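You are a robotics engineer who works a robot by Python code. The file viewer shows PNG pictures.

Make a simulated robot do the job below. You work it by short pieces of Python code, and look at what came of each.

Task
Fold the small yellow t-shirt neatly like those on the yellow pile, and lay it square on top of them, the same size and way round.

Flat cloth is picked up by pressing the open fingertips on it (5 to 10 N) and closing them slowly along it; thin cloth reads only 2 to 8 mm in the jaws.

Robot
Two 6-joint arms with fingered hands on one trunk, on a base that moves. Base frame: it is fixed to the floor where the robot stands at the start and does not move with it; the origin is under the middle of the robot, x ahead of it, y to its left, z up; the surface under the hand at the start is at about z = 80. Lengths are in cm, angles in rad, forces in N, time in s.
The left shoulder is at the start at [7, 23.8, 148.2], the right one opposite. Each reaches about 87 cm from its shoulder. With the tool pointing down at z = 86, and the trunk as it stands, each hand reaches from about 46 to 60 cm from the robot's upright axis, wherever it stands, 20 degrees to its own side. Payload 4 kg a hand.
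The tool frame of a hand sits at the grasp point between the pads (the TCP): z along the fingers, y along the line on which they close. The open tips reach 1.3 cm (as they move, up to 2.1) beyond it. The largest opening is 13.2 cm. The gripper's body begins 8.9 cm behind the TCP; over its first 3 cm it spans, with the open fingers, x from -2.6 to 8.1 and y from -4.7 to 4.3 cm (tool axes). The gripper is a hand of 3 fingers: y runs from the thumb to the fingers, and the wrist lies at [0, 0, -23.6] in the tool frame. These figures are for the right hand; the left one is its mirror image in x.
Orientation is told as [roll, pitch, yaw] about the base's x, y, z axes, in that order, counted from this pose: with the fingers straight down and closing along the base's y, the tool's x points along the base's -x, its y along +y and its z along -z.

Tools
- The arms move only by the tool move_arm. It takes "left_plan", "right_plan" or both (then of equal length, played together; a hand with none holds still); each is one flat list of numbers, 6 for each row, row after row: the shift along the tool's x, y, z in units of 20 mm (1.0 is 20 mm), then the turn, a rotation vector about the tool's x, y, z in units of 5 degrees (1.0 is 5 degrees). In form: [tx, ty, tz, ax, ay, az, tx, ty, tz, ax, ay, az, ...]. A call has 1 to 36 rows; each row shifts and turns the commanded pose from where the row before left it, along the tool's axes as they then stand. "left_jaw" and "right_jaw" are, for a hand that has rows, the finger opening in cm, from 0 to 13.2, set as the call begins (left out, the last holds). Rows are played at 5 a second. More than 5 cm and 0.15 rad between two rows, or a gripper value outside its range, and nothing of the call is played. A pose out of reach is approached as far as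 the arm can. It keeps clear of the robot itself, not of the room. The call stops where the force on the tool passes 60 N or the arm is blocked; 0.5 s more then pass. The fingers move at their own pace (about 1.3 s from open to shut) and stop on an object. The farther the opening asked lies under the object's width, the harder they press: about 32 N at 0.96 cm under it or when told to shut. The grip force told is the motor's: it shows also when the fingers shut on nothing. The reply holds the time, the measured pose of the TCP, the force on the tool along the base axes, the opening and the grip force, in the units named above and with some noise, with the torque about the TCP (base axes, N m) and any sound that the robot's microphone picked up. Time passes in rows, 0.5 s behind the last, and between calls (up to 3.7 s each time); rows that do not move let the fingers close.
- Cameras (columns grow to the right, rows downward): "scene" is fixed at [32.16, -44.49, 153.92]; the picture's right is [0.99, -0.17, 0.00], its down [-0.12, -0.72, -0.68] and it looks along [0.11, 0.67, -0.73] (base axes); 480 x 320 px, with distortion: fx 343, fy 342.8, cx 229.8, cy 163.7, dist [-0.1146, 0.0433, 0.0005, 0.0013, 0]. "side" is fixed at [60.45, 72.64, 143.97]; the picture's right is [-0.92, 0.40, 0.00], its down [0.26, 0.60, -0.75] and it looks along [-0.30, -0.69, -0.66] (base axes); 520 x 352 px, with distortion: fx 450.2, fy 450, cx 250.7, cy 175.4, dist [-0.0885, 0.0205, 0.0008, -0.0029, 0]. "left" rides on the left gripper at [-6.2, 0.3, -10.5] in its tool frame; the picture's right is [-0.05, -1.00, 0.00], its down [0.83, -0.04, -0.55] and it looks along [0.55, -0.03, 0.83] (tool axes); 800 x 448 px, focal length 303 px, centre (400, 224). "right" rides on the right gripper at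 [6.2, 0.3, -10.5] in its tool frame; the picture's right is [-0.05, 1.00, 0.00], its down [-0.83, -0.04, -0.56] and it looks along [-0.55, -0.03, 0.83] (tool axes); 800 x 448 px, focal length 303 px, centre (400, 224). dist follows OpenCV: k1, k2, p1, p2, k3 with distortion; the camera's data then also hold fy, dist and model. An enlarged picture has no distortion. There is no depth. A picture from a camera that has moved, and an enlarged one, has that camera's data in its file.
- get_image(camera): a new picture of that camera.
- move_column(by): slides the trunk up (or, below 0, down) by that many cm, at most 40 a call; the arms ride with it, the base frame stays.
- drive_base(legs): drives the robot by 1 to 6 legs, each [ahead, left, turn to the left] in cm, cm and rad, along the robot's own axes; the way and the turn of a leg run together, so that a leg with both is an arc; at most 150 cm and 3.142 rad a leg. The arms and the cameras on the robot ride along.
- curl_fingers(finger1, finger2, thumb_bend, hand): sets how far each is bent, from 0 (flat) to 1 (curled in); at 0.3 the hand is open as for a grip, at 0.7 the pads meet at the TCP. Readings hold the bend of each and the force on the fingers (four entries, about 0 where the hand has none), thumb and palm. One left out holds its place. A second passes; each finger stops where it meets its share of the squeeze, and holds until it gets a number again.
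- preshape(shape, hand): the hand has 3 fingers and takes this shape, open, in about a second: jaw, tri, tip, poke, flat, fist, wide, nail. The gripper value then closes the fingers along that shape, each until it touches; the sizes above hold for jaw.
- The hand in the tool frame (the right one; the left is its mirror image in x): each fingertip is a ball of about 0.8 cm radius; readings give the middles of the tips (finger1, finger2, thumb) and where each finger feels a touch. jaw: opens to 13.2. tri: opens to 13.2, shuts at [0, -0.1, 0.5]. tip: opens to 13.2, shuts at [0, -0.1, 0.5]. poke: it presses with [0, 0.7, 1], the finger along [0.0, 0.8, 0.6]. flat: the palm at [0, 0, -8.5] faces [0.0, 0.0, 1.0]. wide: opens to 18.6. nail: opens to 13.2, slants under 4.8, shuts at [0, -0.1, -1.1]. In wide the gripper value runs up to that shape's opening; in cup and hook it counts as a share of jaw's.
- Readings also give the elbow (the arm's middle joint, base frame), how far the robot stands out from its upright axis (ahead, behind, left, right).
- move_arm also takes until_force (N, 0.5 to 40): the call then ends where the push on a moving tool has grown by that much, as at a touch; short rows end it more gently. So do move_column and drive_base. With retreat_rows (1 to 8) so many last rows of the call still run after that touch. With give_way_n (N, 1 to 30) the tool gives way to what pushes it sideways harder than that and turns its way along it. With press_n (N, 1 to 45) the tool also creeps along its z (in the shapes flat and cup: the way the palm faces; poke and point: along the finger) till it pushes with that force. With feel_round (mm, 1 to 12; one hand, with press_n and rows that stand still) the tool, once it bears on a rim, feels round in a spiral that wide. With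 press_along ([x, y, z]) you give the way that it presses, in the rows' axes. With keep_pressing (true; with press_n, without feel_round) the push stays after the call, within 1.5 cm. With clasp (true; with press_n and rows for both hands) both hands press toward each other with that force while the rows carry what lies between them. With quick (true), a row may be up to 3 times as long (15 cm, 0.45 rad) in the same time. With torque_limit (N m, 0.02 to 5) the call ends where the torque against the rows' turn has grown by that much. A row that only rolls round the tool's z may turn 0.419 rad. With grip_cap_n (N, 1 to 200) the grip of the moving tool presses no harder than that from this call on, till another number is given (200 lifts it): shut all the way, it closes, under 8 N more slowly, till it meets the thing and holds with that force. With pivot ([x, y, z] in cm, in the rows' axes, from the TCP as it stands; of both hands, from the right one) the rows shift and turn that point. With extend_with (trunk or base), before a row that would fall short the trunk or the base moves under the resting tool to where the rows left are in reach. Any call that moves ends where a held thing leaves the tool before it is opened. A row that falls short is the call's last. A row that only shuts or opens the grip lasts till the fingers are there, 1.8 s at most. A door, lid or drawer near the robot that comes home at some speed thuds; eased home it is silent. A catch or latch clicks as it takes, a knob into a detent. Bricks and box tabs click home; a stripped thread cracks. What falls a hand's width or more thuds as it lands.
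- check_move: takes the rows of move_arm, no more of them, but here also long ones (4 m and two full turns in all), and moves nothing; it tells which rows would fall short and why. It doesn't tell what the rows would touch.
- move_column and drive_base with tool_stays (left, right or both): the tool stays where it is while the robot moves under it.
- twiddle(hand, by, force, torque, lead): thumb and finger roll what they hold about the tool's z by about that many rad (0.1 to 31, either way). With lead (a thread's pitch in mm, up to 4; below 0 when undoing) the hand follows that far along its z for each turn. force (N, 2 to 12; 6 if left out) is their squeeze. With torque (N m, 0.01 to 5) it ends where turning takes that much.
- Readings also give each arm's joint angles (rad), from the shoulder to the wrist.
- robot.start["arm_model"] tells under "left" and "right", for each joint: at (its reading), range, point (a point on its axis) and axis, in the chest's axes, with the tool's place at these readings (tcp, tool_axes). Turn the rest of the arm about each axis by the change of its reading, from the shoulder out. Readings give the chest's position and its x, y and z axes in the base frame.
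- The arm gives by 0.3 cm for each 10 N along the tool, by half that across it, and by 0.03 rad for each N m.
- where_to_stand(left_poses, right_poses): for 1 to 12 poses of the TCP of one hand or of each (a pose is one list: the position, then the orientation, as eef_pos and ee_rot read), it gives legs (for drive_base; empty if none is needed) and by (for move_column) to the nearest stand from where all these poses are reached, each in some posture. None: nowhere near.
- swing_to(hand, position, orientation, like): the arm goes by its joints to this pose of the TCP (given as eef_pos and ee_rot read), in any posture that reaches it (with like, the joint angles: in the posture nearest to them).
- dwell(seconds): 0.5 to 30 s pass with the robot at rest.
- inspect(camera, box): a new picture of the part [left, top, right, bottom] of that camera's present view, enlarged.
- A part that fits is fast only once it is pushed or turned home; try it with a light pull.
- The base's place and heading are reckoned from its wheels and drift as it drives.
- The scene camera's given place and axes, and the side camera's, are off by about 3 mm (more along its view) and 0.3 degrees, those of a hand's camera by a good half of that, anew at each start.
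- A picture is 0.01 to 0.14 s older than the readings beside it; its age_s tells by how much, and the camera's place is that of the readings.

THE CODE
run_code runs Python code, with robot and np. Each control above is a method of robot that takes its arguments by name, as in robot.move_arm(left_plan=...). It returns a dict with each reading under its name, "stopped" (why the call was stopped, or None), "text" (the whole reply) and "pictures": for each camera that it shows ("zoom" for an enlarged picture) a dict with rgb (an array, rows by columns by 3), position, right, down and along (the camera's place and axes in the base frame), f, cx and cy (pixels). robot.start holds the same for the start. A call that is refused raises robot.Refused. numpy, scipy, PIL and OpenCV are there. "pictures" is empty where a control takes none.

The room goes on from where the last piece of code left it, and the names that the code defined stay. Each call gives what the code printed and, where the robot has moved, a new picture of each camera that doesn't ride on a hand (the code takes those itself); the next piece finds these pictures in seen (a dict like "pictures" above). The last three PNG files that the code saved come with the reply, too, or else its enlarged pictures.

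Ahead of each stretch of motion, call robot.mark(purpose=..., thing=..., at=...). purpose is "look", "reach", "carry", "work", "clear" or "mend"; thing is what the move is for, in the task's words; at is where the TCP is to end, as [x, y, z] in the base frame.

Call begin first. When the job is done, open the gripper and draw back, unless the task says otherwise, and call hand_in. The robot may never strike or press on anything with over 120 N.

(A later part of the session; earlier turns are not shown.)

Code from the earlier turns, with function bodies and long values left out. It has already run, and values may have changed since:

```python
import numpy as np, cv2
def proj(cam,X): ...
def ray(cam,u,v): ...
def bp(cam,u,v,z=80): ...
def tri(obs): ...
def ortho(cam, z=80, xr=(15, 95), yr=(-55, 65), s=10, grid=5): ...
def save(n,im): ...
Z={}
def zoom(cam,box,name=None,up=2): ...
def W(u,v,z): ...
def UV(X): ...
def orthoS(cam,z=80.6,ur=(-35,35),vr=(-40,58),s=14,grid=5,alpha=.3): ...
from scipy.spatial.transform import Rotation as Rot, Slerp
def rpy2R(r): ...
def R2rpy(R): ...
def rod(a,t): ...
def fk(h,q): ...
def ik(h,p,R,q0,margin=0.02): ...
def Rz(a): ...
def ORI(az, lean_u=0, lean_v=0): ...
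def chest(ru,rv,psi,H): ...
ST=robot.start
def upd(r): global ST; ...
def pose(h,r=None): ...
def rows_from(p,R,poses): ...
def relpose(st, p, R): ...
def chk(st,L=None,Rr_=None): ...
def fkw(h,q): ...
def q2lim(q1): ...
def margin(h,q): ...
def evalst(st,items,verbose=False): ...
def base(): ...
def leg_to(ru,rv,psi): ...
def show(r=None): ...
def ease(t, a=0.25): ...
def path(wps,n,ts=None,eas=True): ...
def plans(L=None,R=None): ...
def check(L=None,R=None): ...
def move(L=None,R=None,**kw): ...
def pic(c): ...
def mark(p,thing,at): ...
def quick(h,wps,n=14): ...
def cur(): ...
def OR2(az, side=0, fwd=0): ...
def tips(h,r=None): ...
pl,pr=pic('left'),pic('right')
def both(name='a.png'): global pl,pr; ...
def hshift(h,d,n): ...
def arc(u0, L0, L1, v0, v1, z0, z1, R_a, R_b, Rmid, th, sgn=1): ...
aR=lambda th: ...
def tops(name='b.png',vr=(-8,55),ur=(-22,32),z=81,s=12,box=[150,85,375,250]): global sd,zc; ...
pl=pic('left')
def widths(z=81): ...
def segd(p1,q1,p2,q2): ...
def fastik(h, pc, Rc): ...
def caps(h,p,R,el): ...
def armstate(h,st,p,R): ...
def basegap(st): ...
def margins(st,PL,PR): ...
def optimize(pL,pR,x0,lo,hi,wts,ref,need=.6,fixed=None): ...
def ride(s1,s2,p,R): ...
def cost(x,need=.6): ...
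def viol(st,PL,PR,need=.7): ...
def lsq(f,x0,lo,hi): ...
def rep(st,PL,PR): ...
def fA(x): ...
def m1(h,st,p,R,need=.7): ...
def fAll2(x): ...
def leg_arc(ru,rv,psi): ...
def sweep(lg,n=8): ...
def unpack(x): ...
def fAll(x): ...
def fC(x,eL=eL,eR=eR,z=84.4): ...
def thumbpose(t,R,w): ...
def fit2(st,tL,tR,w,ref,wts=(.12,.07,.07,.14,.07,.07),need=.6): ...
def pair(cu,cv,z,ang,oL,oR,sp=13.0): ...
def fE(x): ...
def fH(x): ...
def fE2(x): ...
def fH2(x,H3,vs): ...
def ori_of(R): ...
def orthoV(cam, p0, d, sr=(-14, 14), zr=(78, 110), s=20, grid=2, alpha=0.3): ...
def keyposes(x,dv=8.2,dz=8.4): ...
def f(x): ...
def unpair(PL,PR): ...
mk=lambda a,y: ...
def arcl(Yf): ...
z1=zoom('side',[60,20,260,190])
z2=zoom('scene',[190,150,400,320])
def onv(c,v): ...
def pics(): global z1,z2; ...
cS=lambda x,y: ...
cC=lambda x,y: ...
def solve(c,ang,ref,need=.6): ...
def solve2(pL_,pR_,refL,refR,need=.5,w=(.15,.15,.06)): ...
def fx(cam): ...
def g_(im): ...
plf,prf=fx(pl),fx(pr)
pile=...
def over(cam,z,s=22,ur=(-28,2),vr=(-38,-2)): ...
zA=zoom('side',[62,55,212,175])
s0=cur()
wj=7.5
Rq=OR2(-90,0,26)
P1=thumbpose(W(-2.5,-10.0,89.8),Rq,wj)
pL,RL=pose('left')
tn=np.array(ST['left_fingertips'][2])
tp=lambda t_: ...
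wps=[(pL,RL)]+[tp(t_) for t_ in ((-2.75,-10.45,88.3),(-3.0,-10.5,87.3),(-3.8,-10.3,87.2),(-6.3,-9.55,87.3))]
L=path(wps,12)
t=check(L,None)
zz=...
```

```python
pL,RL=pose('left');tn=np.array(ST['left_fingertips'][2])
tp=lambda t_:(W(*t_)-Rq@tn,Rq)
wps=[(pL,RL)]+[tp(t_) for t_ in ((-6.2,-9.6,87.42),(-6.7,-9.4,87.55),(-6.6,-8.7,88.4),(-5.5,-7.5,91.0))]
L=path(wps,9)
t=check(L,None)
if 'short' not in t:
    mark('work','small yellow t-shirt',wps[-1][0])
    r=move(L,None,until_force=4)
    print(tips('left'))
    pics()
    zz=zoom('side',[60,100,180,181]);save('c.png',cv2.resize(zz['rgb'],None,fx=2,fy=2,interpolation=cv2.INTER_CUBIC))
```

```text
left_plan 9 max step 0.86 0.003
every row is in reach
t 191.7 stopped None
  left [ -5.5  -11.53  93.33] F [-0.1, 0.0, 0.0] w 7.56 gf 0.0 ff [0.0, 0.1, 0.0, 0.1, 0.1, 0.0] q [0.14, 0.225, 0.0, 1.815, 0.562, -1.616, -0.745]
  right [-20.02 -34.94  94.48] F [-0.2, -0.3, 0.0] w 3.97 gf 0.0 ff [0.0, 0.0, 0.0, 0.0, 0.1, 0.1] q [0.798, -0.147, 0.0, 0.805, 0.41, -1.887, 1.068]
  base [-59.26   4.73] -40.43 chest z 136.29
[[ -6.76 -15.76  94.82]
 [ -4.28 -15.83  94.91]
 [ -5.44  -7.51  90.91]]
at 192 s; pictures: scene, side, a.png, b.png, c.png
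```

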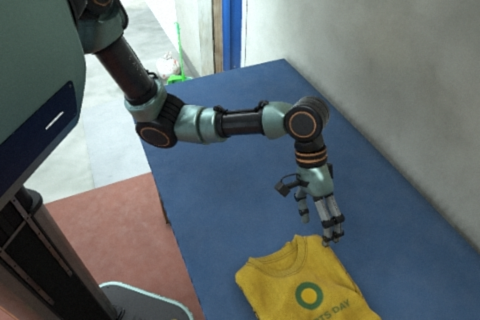

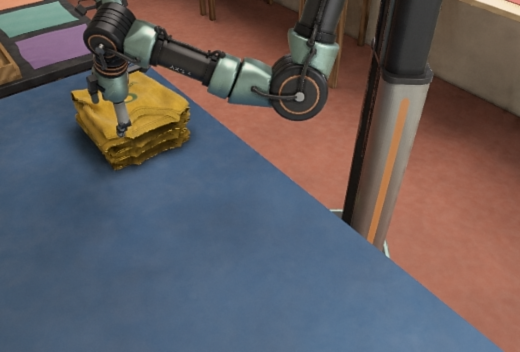

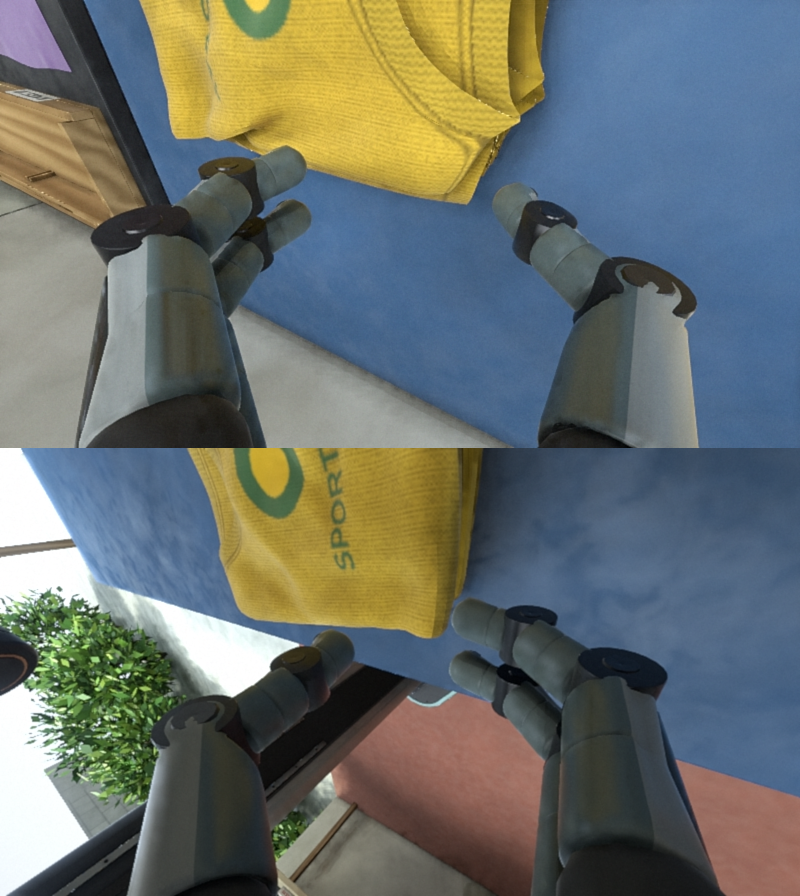

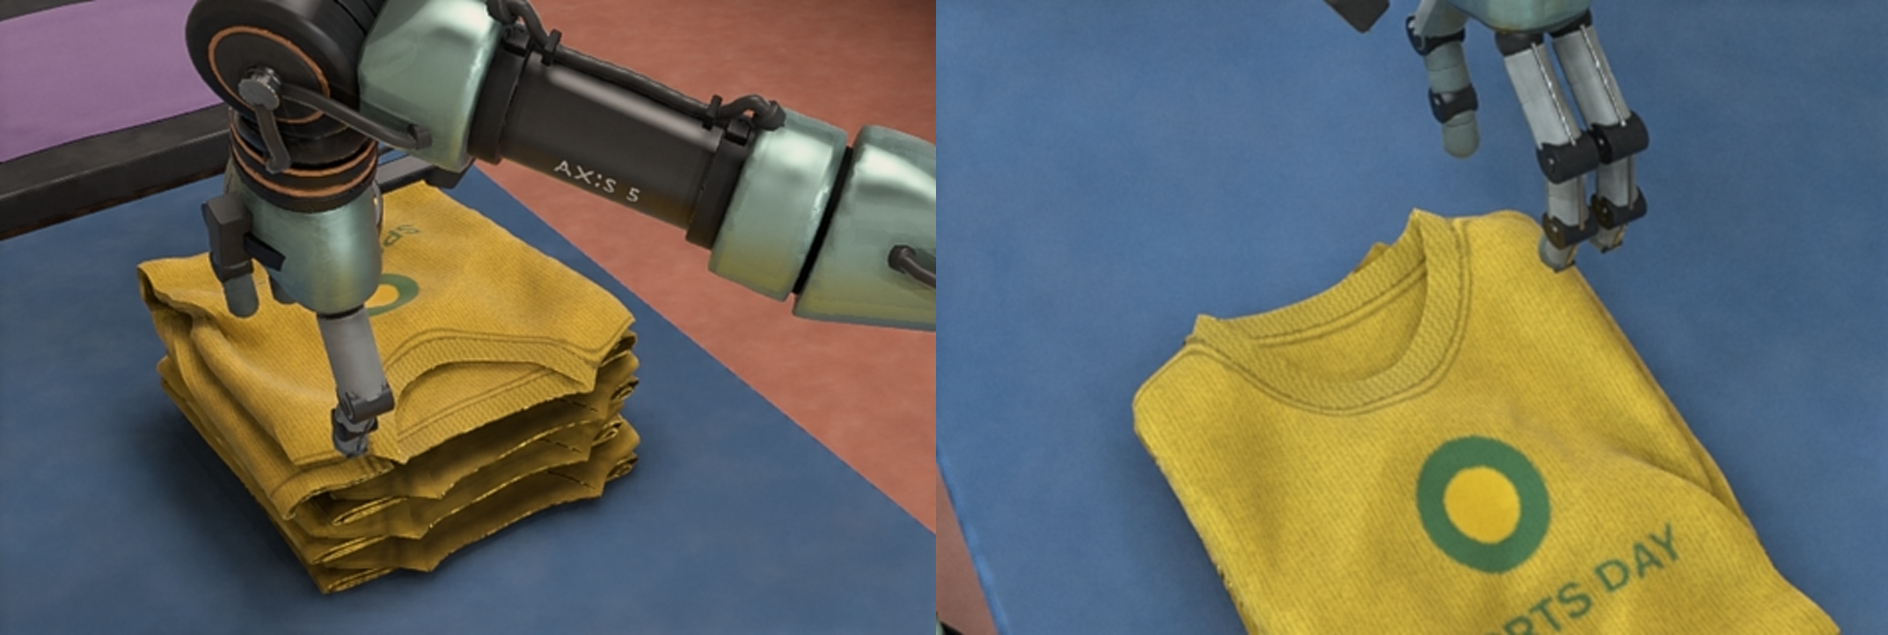

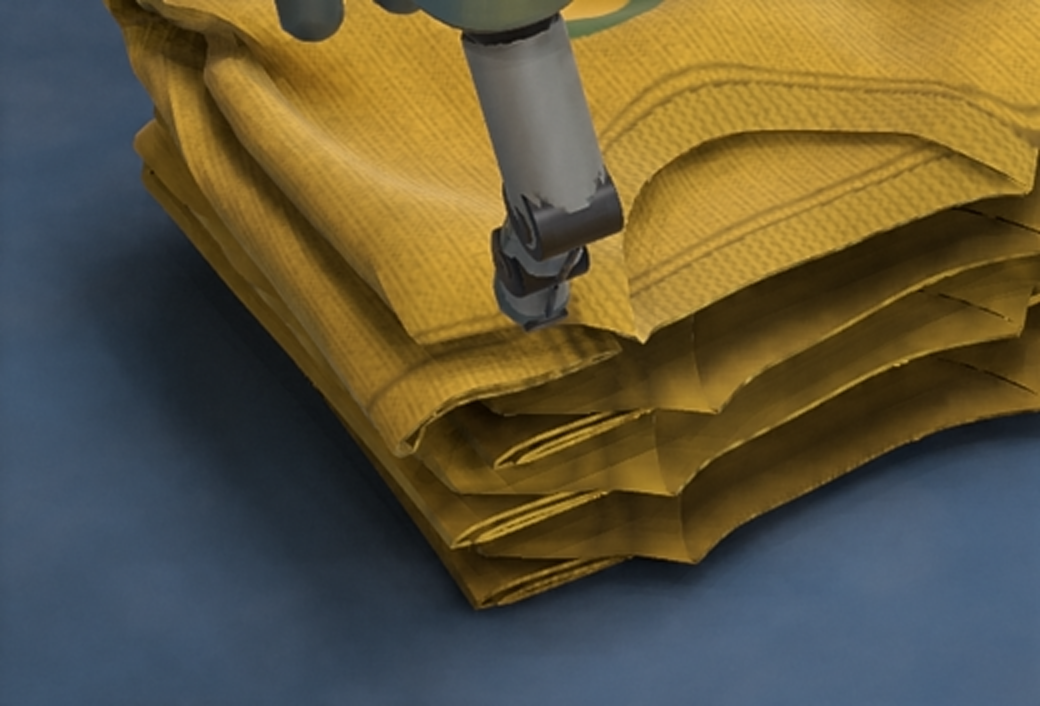

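```python
plf,prf=fx(pl),fx(pr)
for nm,obs in (('near shoulder',[cS(633,318),cC(1137,392)]),('near collar',[cS(592,391),cC(1200,314)]),('far collar',[(zz,642/2,340/2),cC(1415,209),(plf,519,120)]),
    ('tube',[(zz,403/2,455/2),(plf,468,203)])):
    X,e=tri(obs);print(nm,np.round(UV(X),2),np.round(e,2))
def onz(c,z):
    cam,x,y=c;return np.round(UV(bp(cam,x,y,z)),1)
for p in ((403,455),(345,395),(280,305),(215,215),(175,145)):
    print(p,[onz((zz,p[0]/2,p[1]/2),z).tolist() for z in (85.5,86,86.5,87)])
save('a.png',np.hstack([over(z2,87),over(z2,88.3)]))
save('b.png',np.hstack([over(plf,86.5),over(plf,88.3)]))
zA=zoom('side',[160,90,205,150]);zB=zoom('scene',[228,255,278,320])
save('c.png',np.hstack([cv2.resize(zA['rgb'],(900,611),interpolation=cv2.INTER_CUBIC),cv2.resize(zB['rgb'],(916,611),interpolation=cv2.INTER_CUBIC)]))
```

```text
near shoulder [-24.42 -10.77  88.77] [0.22 0.22]
near collar [-19.95  -7.86  87.31] [0.2 0.2]
far collar [-8.63 -7.36 87.95] [0.31 0.39 0.21]
tube [-2.92 -9.35 85.72] [0.12 0.12]
(403, 455) [[-3.1, -9.5, 85.5], [-2.9, -8.8, 86.0], [-2.7, -8.2, 86.5], [-2.5, -7.5, 87.0]]
(345, 395) [[-2.9, -12.7, 85.5], [-2.7, -12.0, 86.0], [-2.6, -11.3, 86.5], [-2.4, -10.6, 87.0]]
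(280, 305) [[-3.1, -17.4, 85.5], [-2.9, -16.7, 86.0], [-2.7, -15.9, 86.5], [-2.6, -15.2, 87.0]]
(215, 215) [[-3.3, -22.4, 85.5], [-3.1, -21.6, 86.0], [-2.9, -20.9, 86.5], [-2.8, -20.1, 87.0]]
(175, 145) [[-3.7, -26.4, 85.5], [-3.5, -25.6, 86.0], [-3.3, -24.7, 86.5], [-3.1, -23.9, 87.0]]
at 192 s; pictures: a.png, b.png, c.png
```

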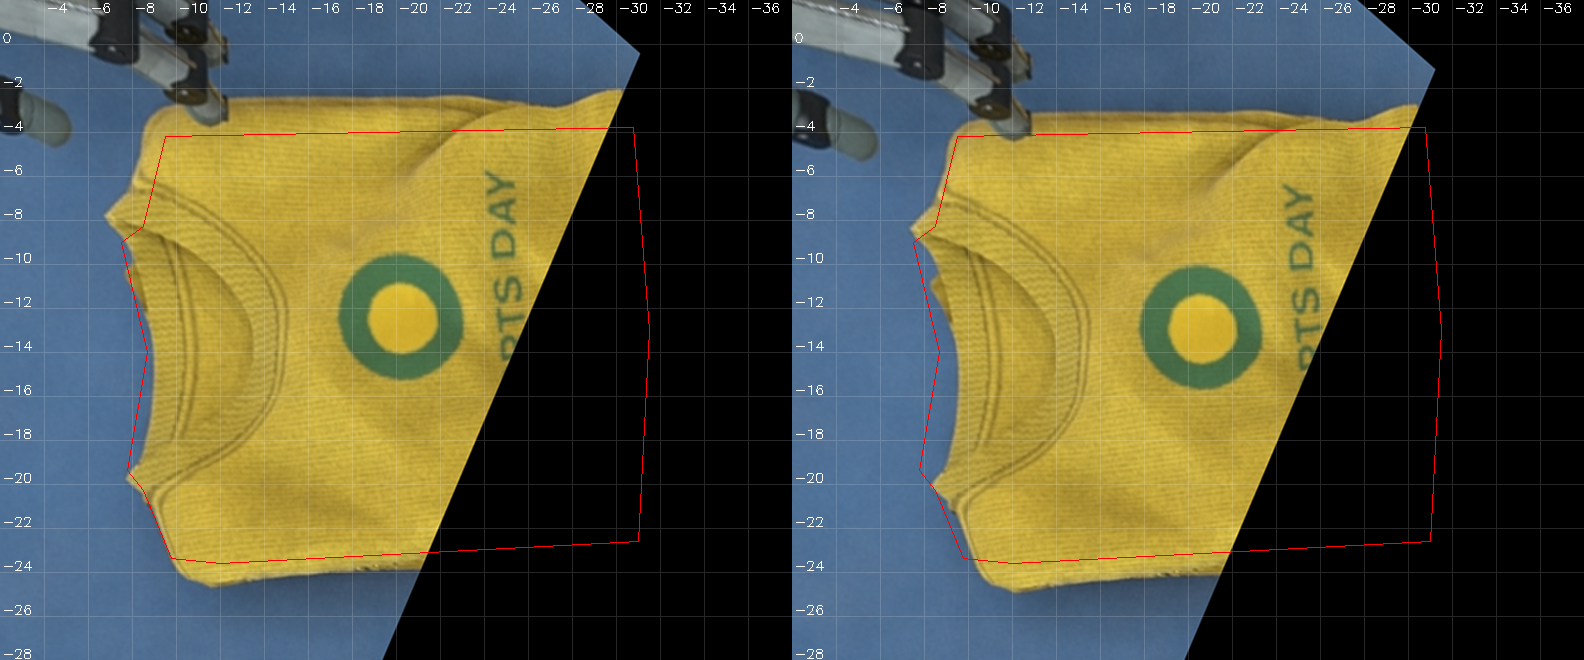

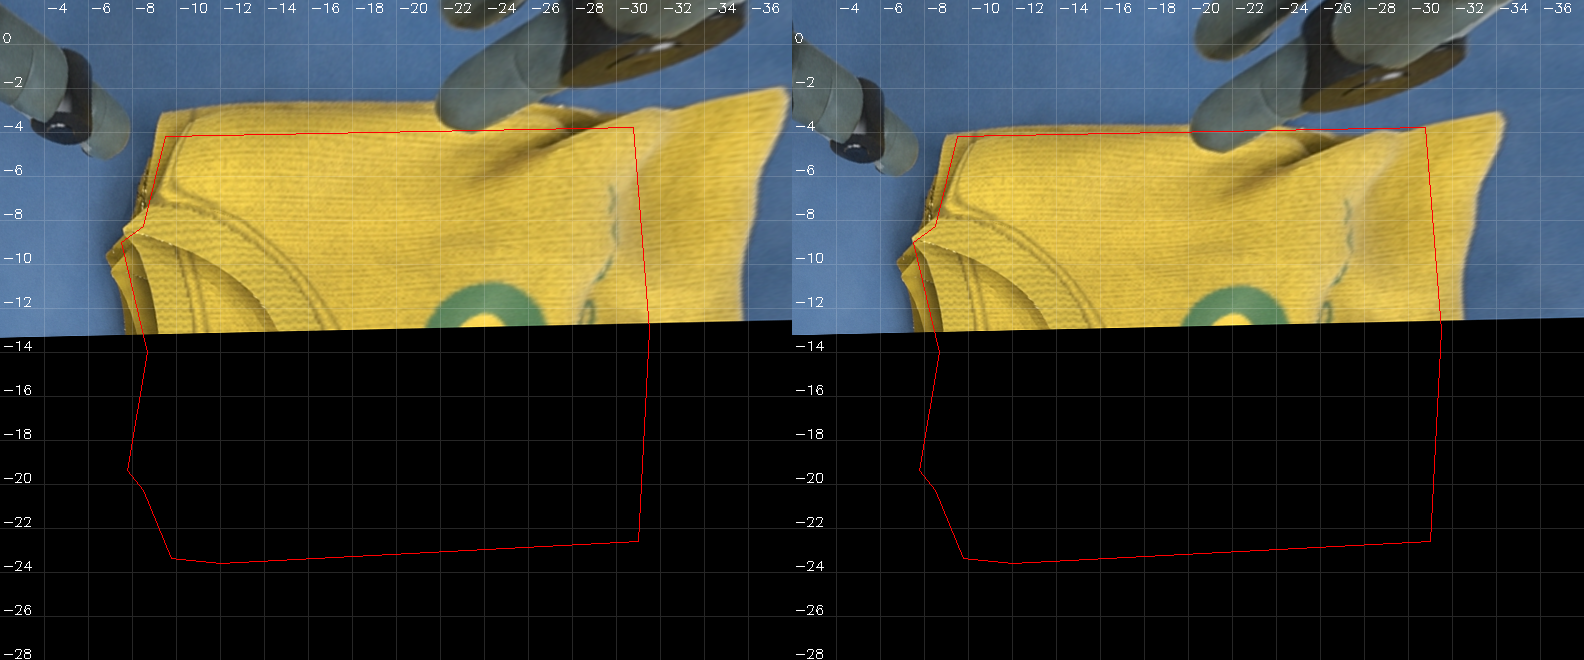

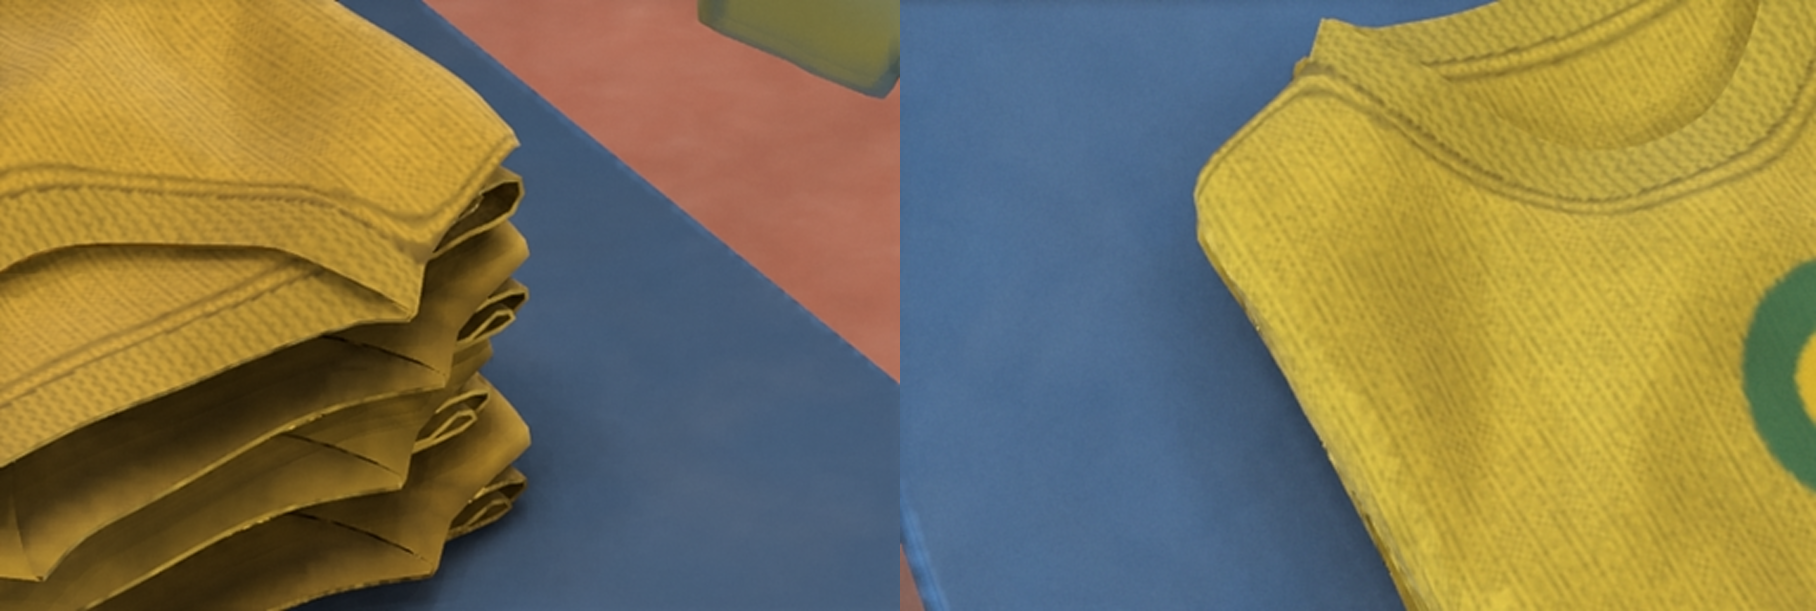

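```python
zl=zoom('left',[400,90,560,230])
save('a.png',np.hstack([orthoS(zl,z=86.6,ur=(-11,0),vr=(-15,-6),s=64,grid=1,alpha=.2),orthoS(zl,z=87.8,ur=(-11,0),vr=(-15,-6),s=64,grid=1,alpha=.2)]))
zz2=zoom('side',[98,128,143,158]);save('b.png',cv2.resize(zz2['rgb'],None,fx=2,fy=2,interpolation=cv2.INTER_CUBIC))
print(np.round(UV(pl['position']),1))
```

```text
[-11.7  -7.1 102.9]
at 192 s; pictures: a.png, b.png
```

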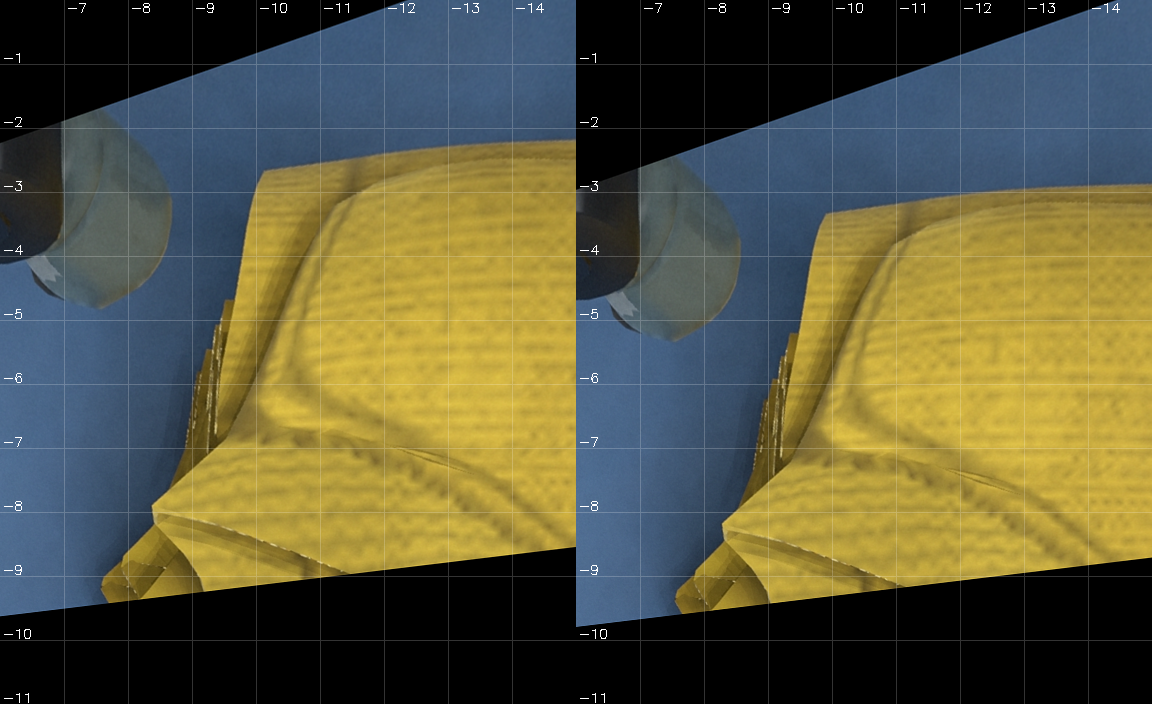

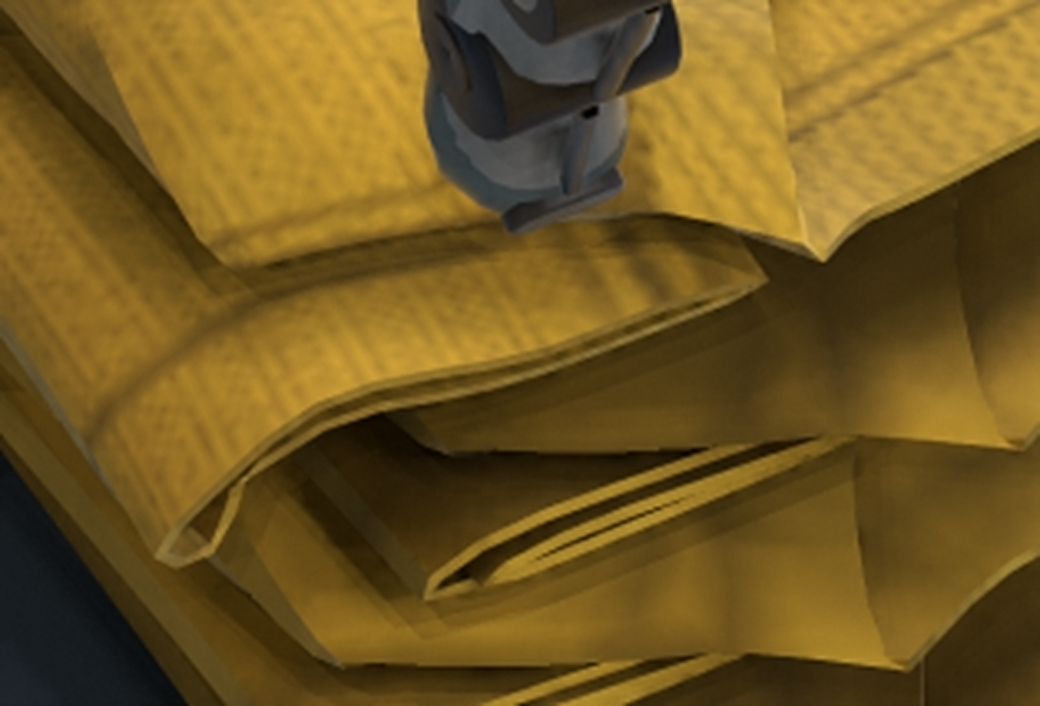

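```python
pL,RL=pose('left');tn=np.array(ST['left_fingertips'][2])
tp=lambda t_:(W(*t_)-Rq@tn,Rq)
wps=[(pL,RL)]+[tp(t_) for t_ in ((-2.6,-9.9,88.6),(-2.3,-10.5,87.1),(-2.7,-10.55,86.7),(-3.7,-10.4,87.15),(-4.6,-10.2,87.35),(-6.4,-9.75,87.42))]
L=path(wps,16)
t=check(L,None)
if 'short' not in t:
    mark('work','small yellow t-shirt',wps[-1][0])
    r=move(L,None,until_force=3.5)
    print(tips('left'))
    pics()
    zz=zoom('side',[60,100,180,181]);save('c.png',cv2.resize(zz['rgb'],None,fx=2,fy=2,interpolation=cv2.INTER_CUBIC))
```

```text
left_plan 16 max step 0.88 0.001
every row is in reach
t 196.6 stopped None
  left [ -6.46 -13.85  89.85] F [0.7, 0.1, 0.8] w 7.43 gf 0.0 ff [0.0, 0.0, 0.0, 0.1, 0.0, 0.0] q [0.14, 0.122, 0.0, 1.717, 0.463, -1.539, -0.812]
  right [-20.04 -34.95  94.49] F [-0.2, -0.1, -0.1] w 3.97 gf 0.0 ff [0.0, 0.0, 0.1, 0.0, 0.0, 0.0] q [0.798, -0.147, 0.0, 0.805, 0.41, -1.887, 1.068]
  base [-59.26   4.73] -40.43 chest z 136.29
[[ -7.72 -18.08  91.34]
 [ -5.24 -18.15  91.43]
 [ -6.37  -9.92  87.55]]
at 197 s; pictures: scene, side, a.png, b.png, c.png
```

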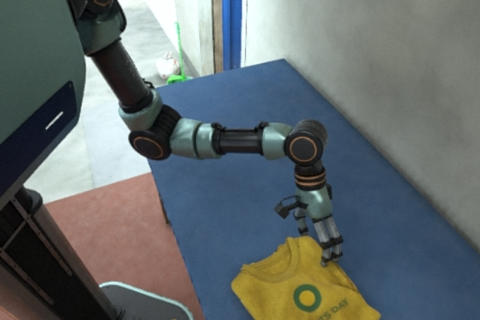

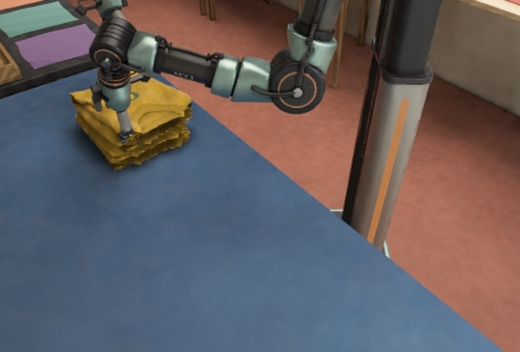

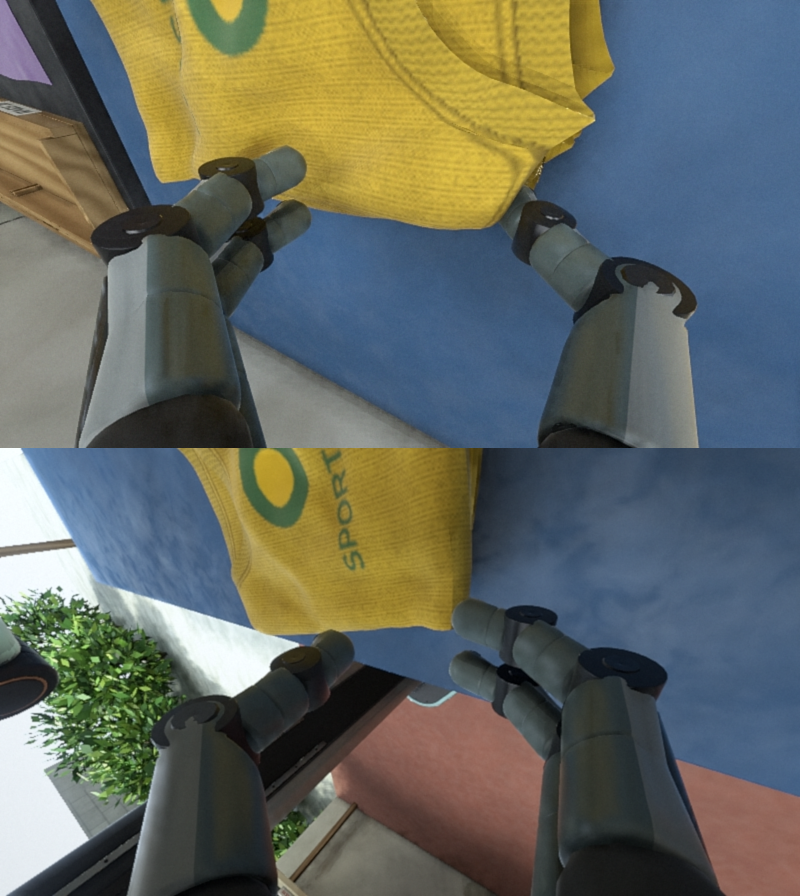

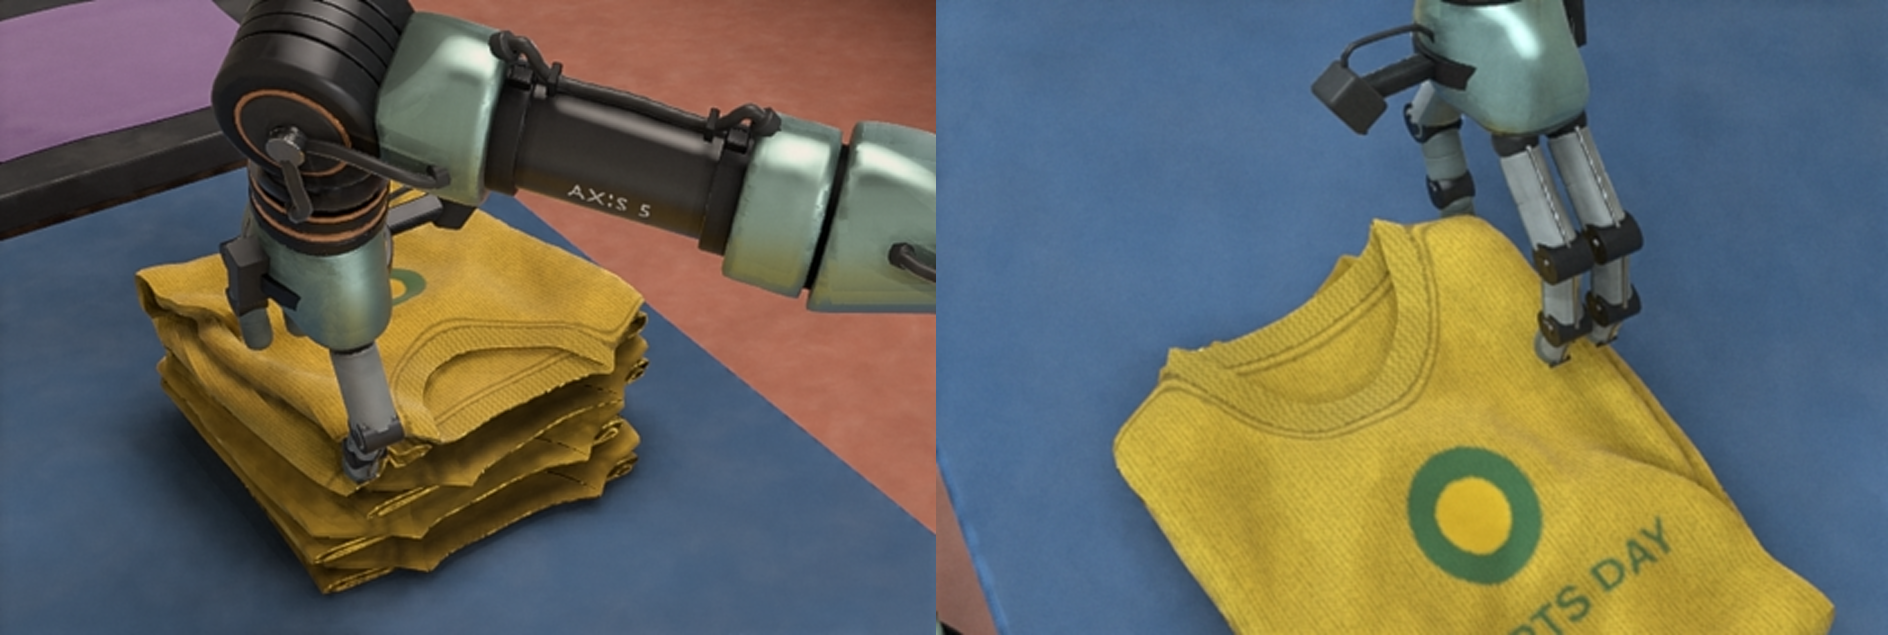

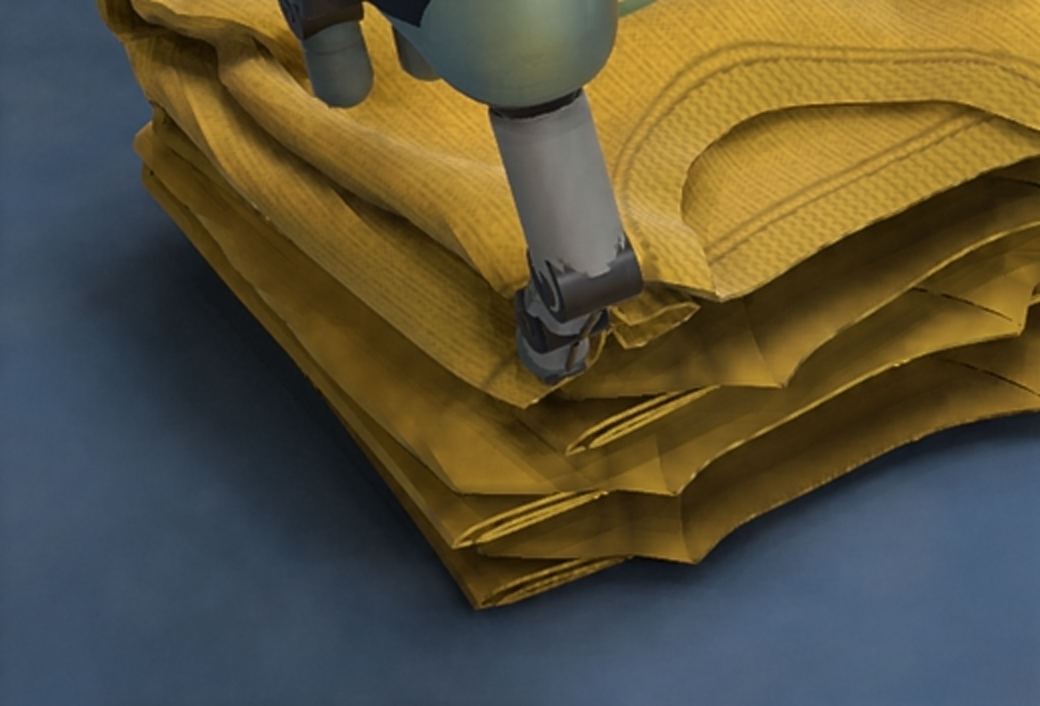

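```python
pL,RL=pose('left');tn=np.array(ST['left_fingertips'][2])
tp=lambda t_:(W(*t_)-Rq@tn,Rq)
wps=[(pL,RL)]+[tp(t_) for t_ in ((-6.2,-9.3,88.3),(-6.5,-7.6,90.5),(-9.5,-5.5,93.0))]
L=path(wps,7)
t=check(L,None)
if 'short' not in t:
    mark('mend','yellow pile',wps[-1][0])
    r=move(L,None)
    print(tips('left'))
    pics()
    zz=zoom('side',[70,90,205,181]);save('c.png',cv2.resize(zz['rgb'],None,fx=2.4,fy=2.4,interpolation=cv2.INTER_CUBIC))
```

```text
left_plan 7 max step 1.53 0.003
every row is in reach
t 198.4 stopped None
  left [-9.57 -9.36 95.22] F [0.3, -0.1, -0.1] w 7.52 gf 0.0 ff [0.1, 0.1, 0.1, 0.0, 0.0, 0.1] q [0.03, 0.246, 0.0, 2.011, 0.583, -1.681, -0.668]
  right [-20.04 -34.94  94.48] F [-0.1, -0.3, 0.1] w 3.97 gf 0.1 ff [0.0, 0.0, 0.0, 0.0, 0.0, 0.0] q [0.799, -0.147, 0.0, 0.801, 0.41, -1.885, 1.068]
  base [-59.26   4.73] -40.43 chest z 136.29
[[-10.81 -13.6   96.7 ]
 [ -8.33 -13.67  96.77]
 [ -9.58  -5.32  92.84]]
at 198 s; pictures: scene, side, a.png, b.png, c.png
```

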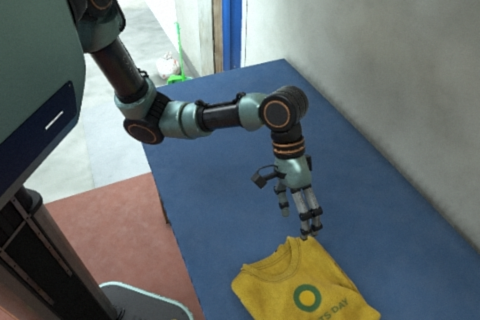

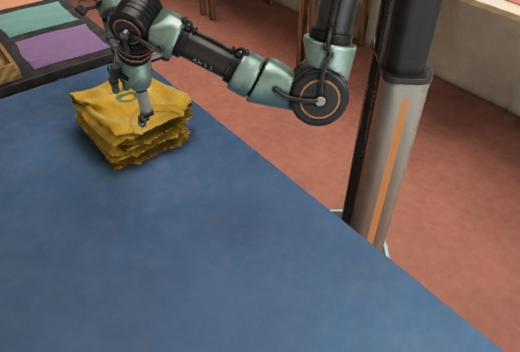

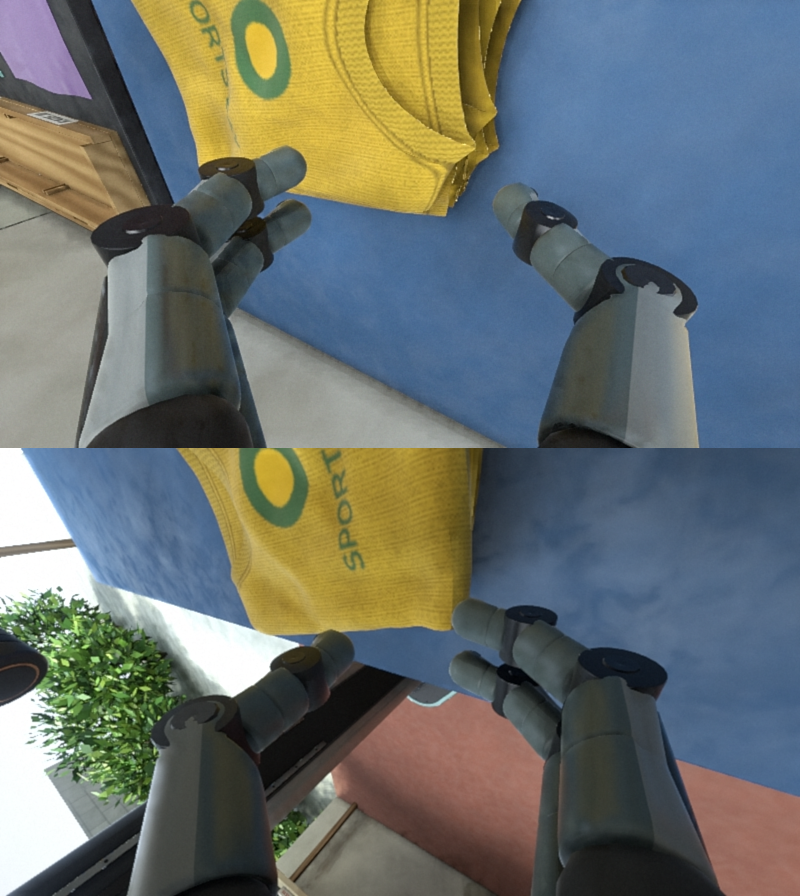

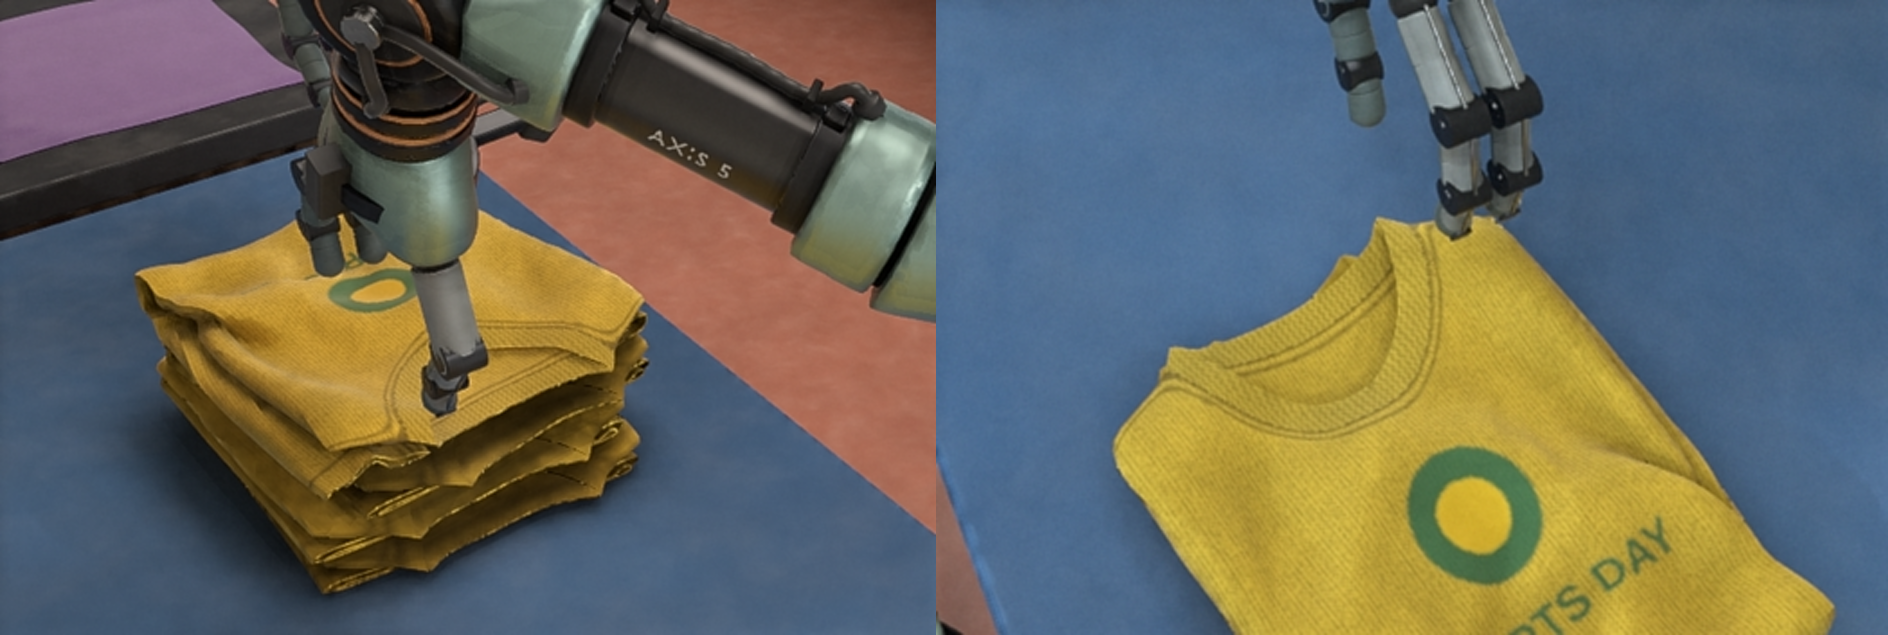

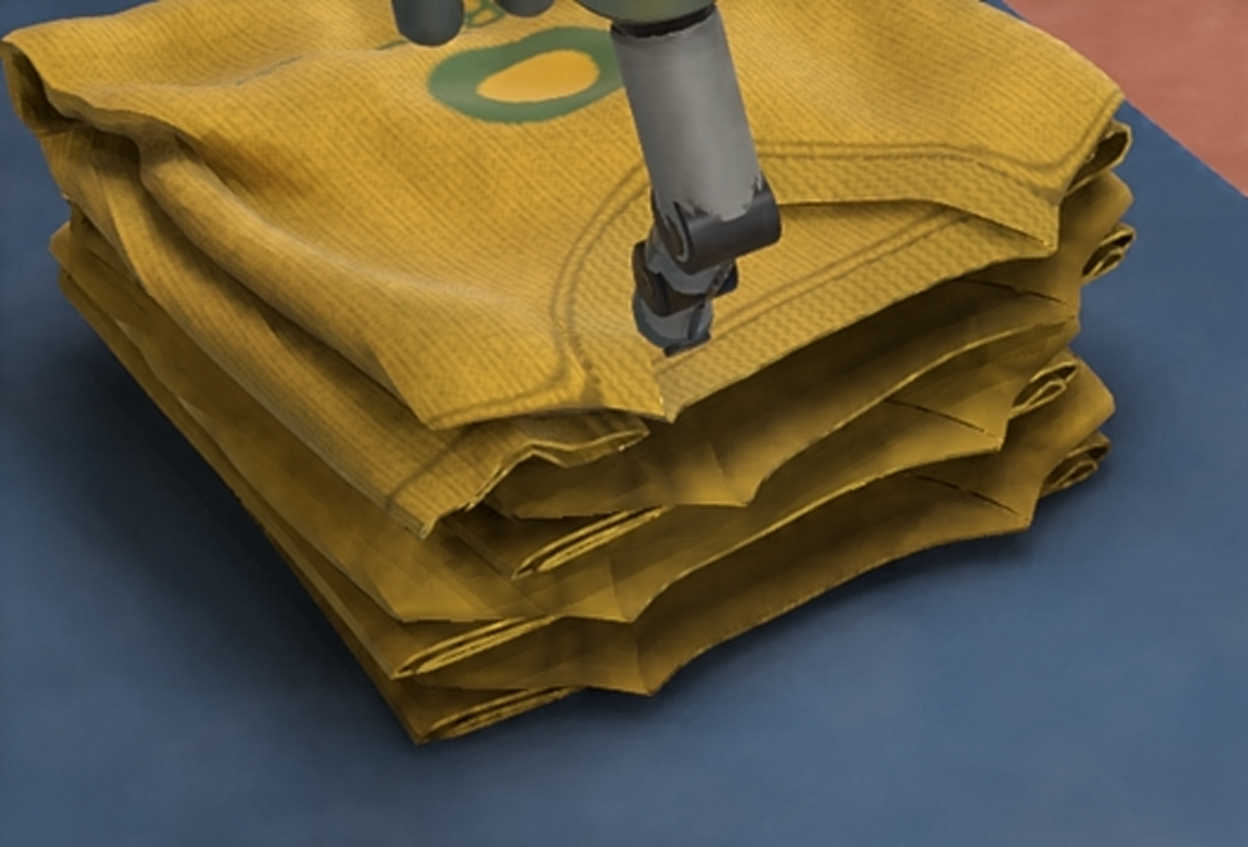

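```python
c_=lambda x,y:(zz,x/2.4,y/2.4)
print('now far collar',onz(c_(745,503),85.3),'near collar',onz(c_(1074,320),85.3),'far tube',onz(c_(515,577),84.4),'near tube',onz(c_(1133,232),84.4),'near sh',onz(c_(1130,200),85.6),'far sh',onz(c_(515,516),85.6))
print('2nd far collar',onz(c_(638,622),83.2),'near collar',onz(c_(1000,447),83.2),'far tube',onz(c_(397,676),82.3),'near tube',onz(c_(1075,368),82.3))
print('1st far collar',onz(c_(650,693),81.1),'near collar',onz(c_(1030,527),81.1),'far tube',onz(c_(420,741),80.3),'near tube',onz(c_(1108,448),80.3),'near sh',onz(c_(1114,405),81.4))
plf,prf=fx(pl),fx(pr)
for nm,obs in (('near shoulder',[cS(642,297),cC(1116,433)]),('near collar',[cS(613,371),cC(1173,348)]),('far collar',[c_(669,418),cC(1379,218),(plf,476,146)]),('tube',[c_(424,535),(plf,446,214)]),
   ('far fold',[cS(136,272),cC(1832,608)]),('ring',[cS(378,290),cC(1474,514)])):
    X,e=tri(obs);print(nm,np.round(UV(X),2),np.round(e,2))
save('a.png',np.hstack([over(z2,85.5,ur=(-30,0)),over(prf,88.5,ur=(-30,0))]))
z0=Z['side'];save('b.png',cv2.resize(z0['rgb'],None,fx=2,fy=2,interpolation=cv2.INTER_CUBIC))
s0=cur()
for h_,o0 in (('left',(-90,15,25)),('left',(-90,0,30)),('left',(0,0,0)),('left',(-45,0,20))):
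    def g(o):
        P_=(W(-28,-15,87),OR2(*o));return viol(s0,P_,pose('right'),need=.7)+list(.05*(o-np.array(o0)))
    o,c=lsq(g,o0,[-180,-60,-60],[90,60,70]);print(o0,np.round(o,1),round(c,2));rep(s0,(W(-28,-15,87),OR2(*o)),pose('right'))
```

```text
now far collar [-12.   -6.7  85.3] near collar [-22.2  -8.6  85.3] far tube [-6.8 -8.5 84.4] near tube [-26.2 -12.3  84.4] near sh [-26.  -12.   85.6] far sh [-7.3 -9.1 85.6]
2nd far collar [-8.9 -6.7 83.2] near collar [-19.3  -7.6  83.2] far tube [-3.8 -9.4 82.3] near tube [-23.2 -10.6  82.3]
1st far collar [-8.8 -6.6 81.1] near collar [-19.4  -6.8  81.1] far tube [-3.9 -9.3 80.3] near tube [-23.3  -9.5  80.3] near sh [-23.7  -9.7  81.4]
near shoulder [-25.93 -12.17  88.89] [0.16 0.16]
near collar [-21.81  -8.87  87.31] [0.24 0.24]
far collar [-10.58  -7.22  88.2 ] [0.24 0.42 0.24]
tube [-5.   -8.79 86.35] [0.06 0.06]
far fold [ -3.66 -29.83  90.17] [0.19 0.19]
ring [-14.09 -21.13  89.37] [0.21 0.21]
(-90, 15, 25) [-101.7   -2.    46.1] 2.18
    [-59.3   4.7 -40.4 136.3] {'lq2': 0.7} [(array([-0.39, -0.14,  1.98,  0.63, -1.3 , -1.24]), array([-49.,  21., 106.])), (array([ 0.82, -0.15,  0.75,  0.41, -1.86,  1.06]), array([-47., -30., 117.]))]
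(-90, 0, 30) [-95.4 -10.6  42. ] 0.71
    [-59.3   4.7 -40.4 136.3] {'lq2': 0.7} [(array([-0.32, -0.14,  1.96,  0.59, -1.42, -1.12]), array([-47.,  20., 105.])), (array([ 0.82, -0.15,  0.75,  0.41, -1.86,  1.06]), array([-47., -30., 117.]))]
(0, 0, 0) [  0.6 -23.3 -31.2] 3.8
    [-59.3   4.7 -40.4 136.3] {'lq2': 0.7} [(array([-0.08, -0.14,  1.78,  0.53, -1.79,  0.92]), array([-41.,  15., 104.])), (array([ 0.82, -0.15,  0.75,  0.41, -1.86,  1.06]), array([-47., -30., 117.]))]
(-45, 0, 20) [-56.3 -34.2  27.1] 3.36
    [-59.3   4.7 -40.4 136.3] {'lq2': 0.7} [(array([-0.31, -0.14,  1.95,  0.58, -1.45, -0.5 ]), array([-47.,  19., 105.])), (array([ 0.82, -0.15,  0.75,  0.41, -1.86,  1.06]), array([-47., -30., 117.]))]
at 198 s; pictures: a.png, b.png
```

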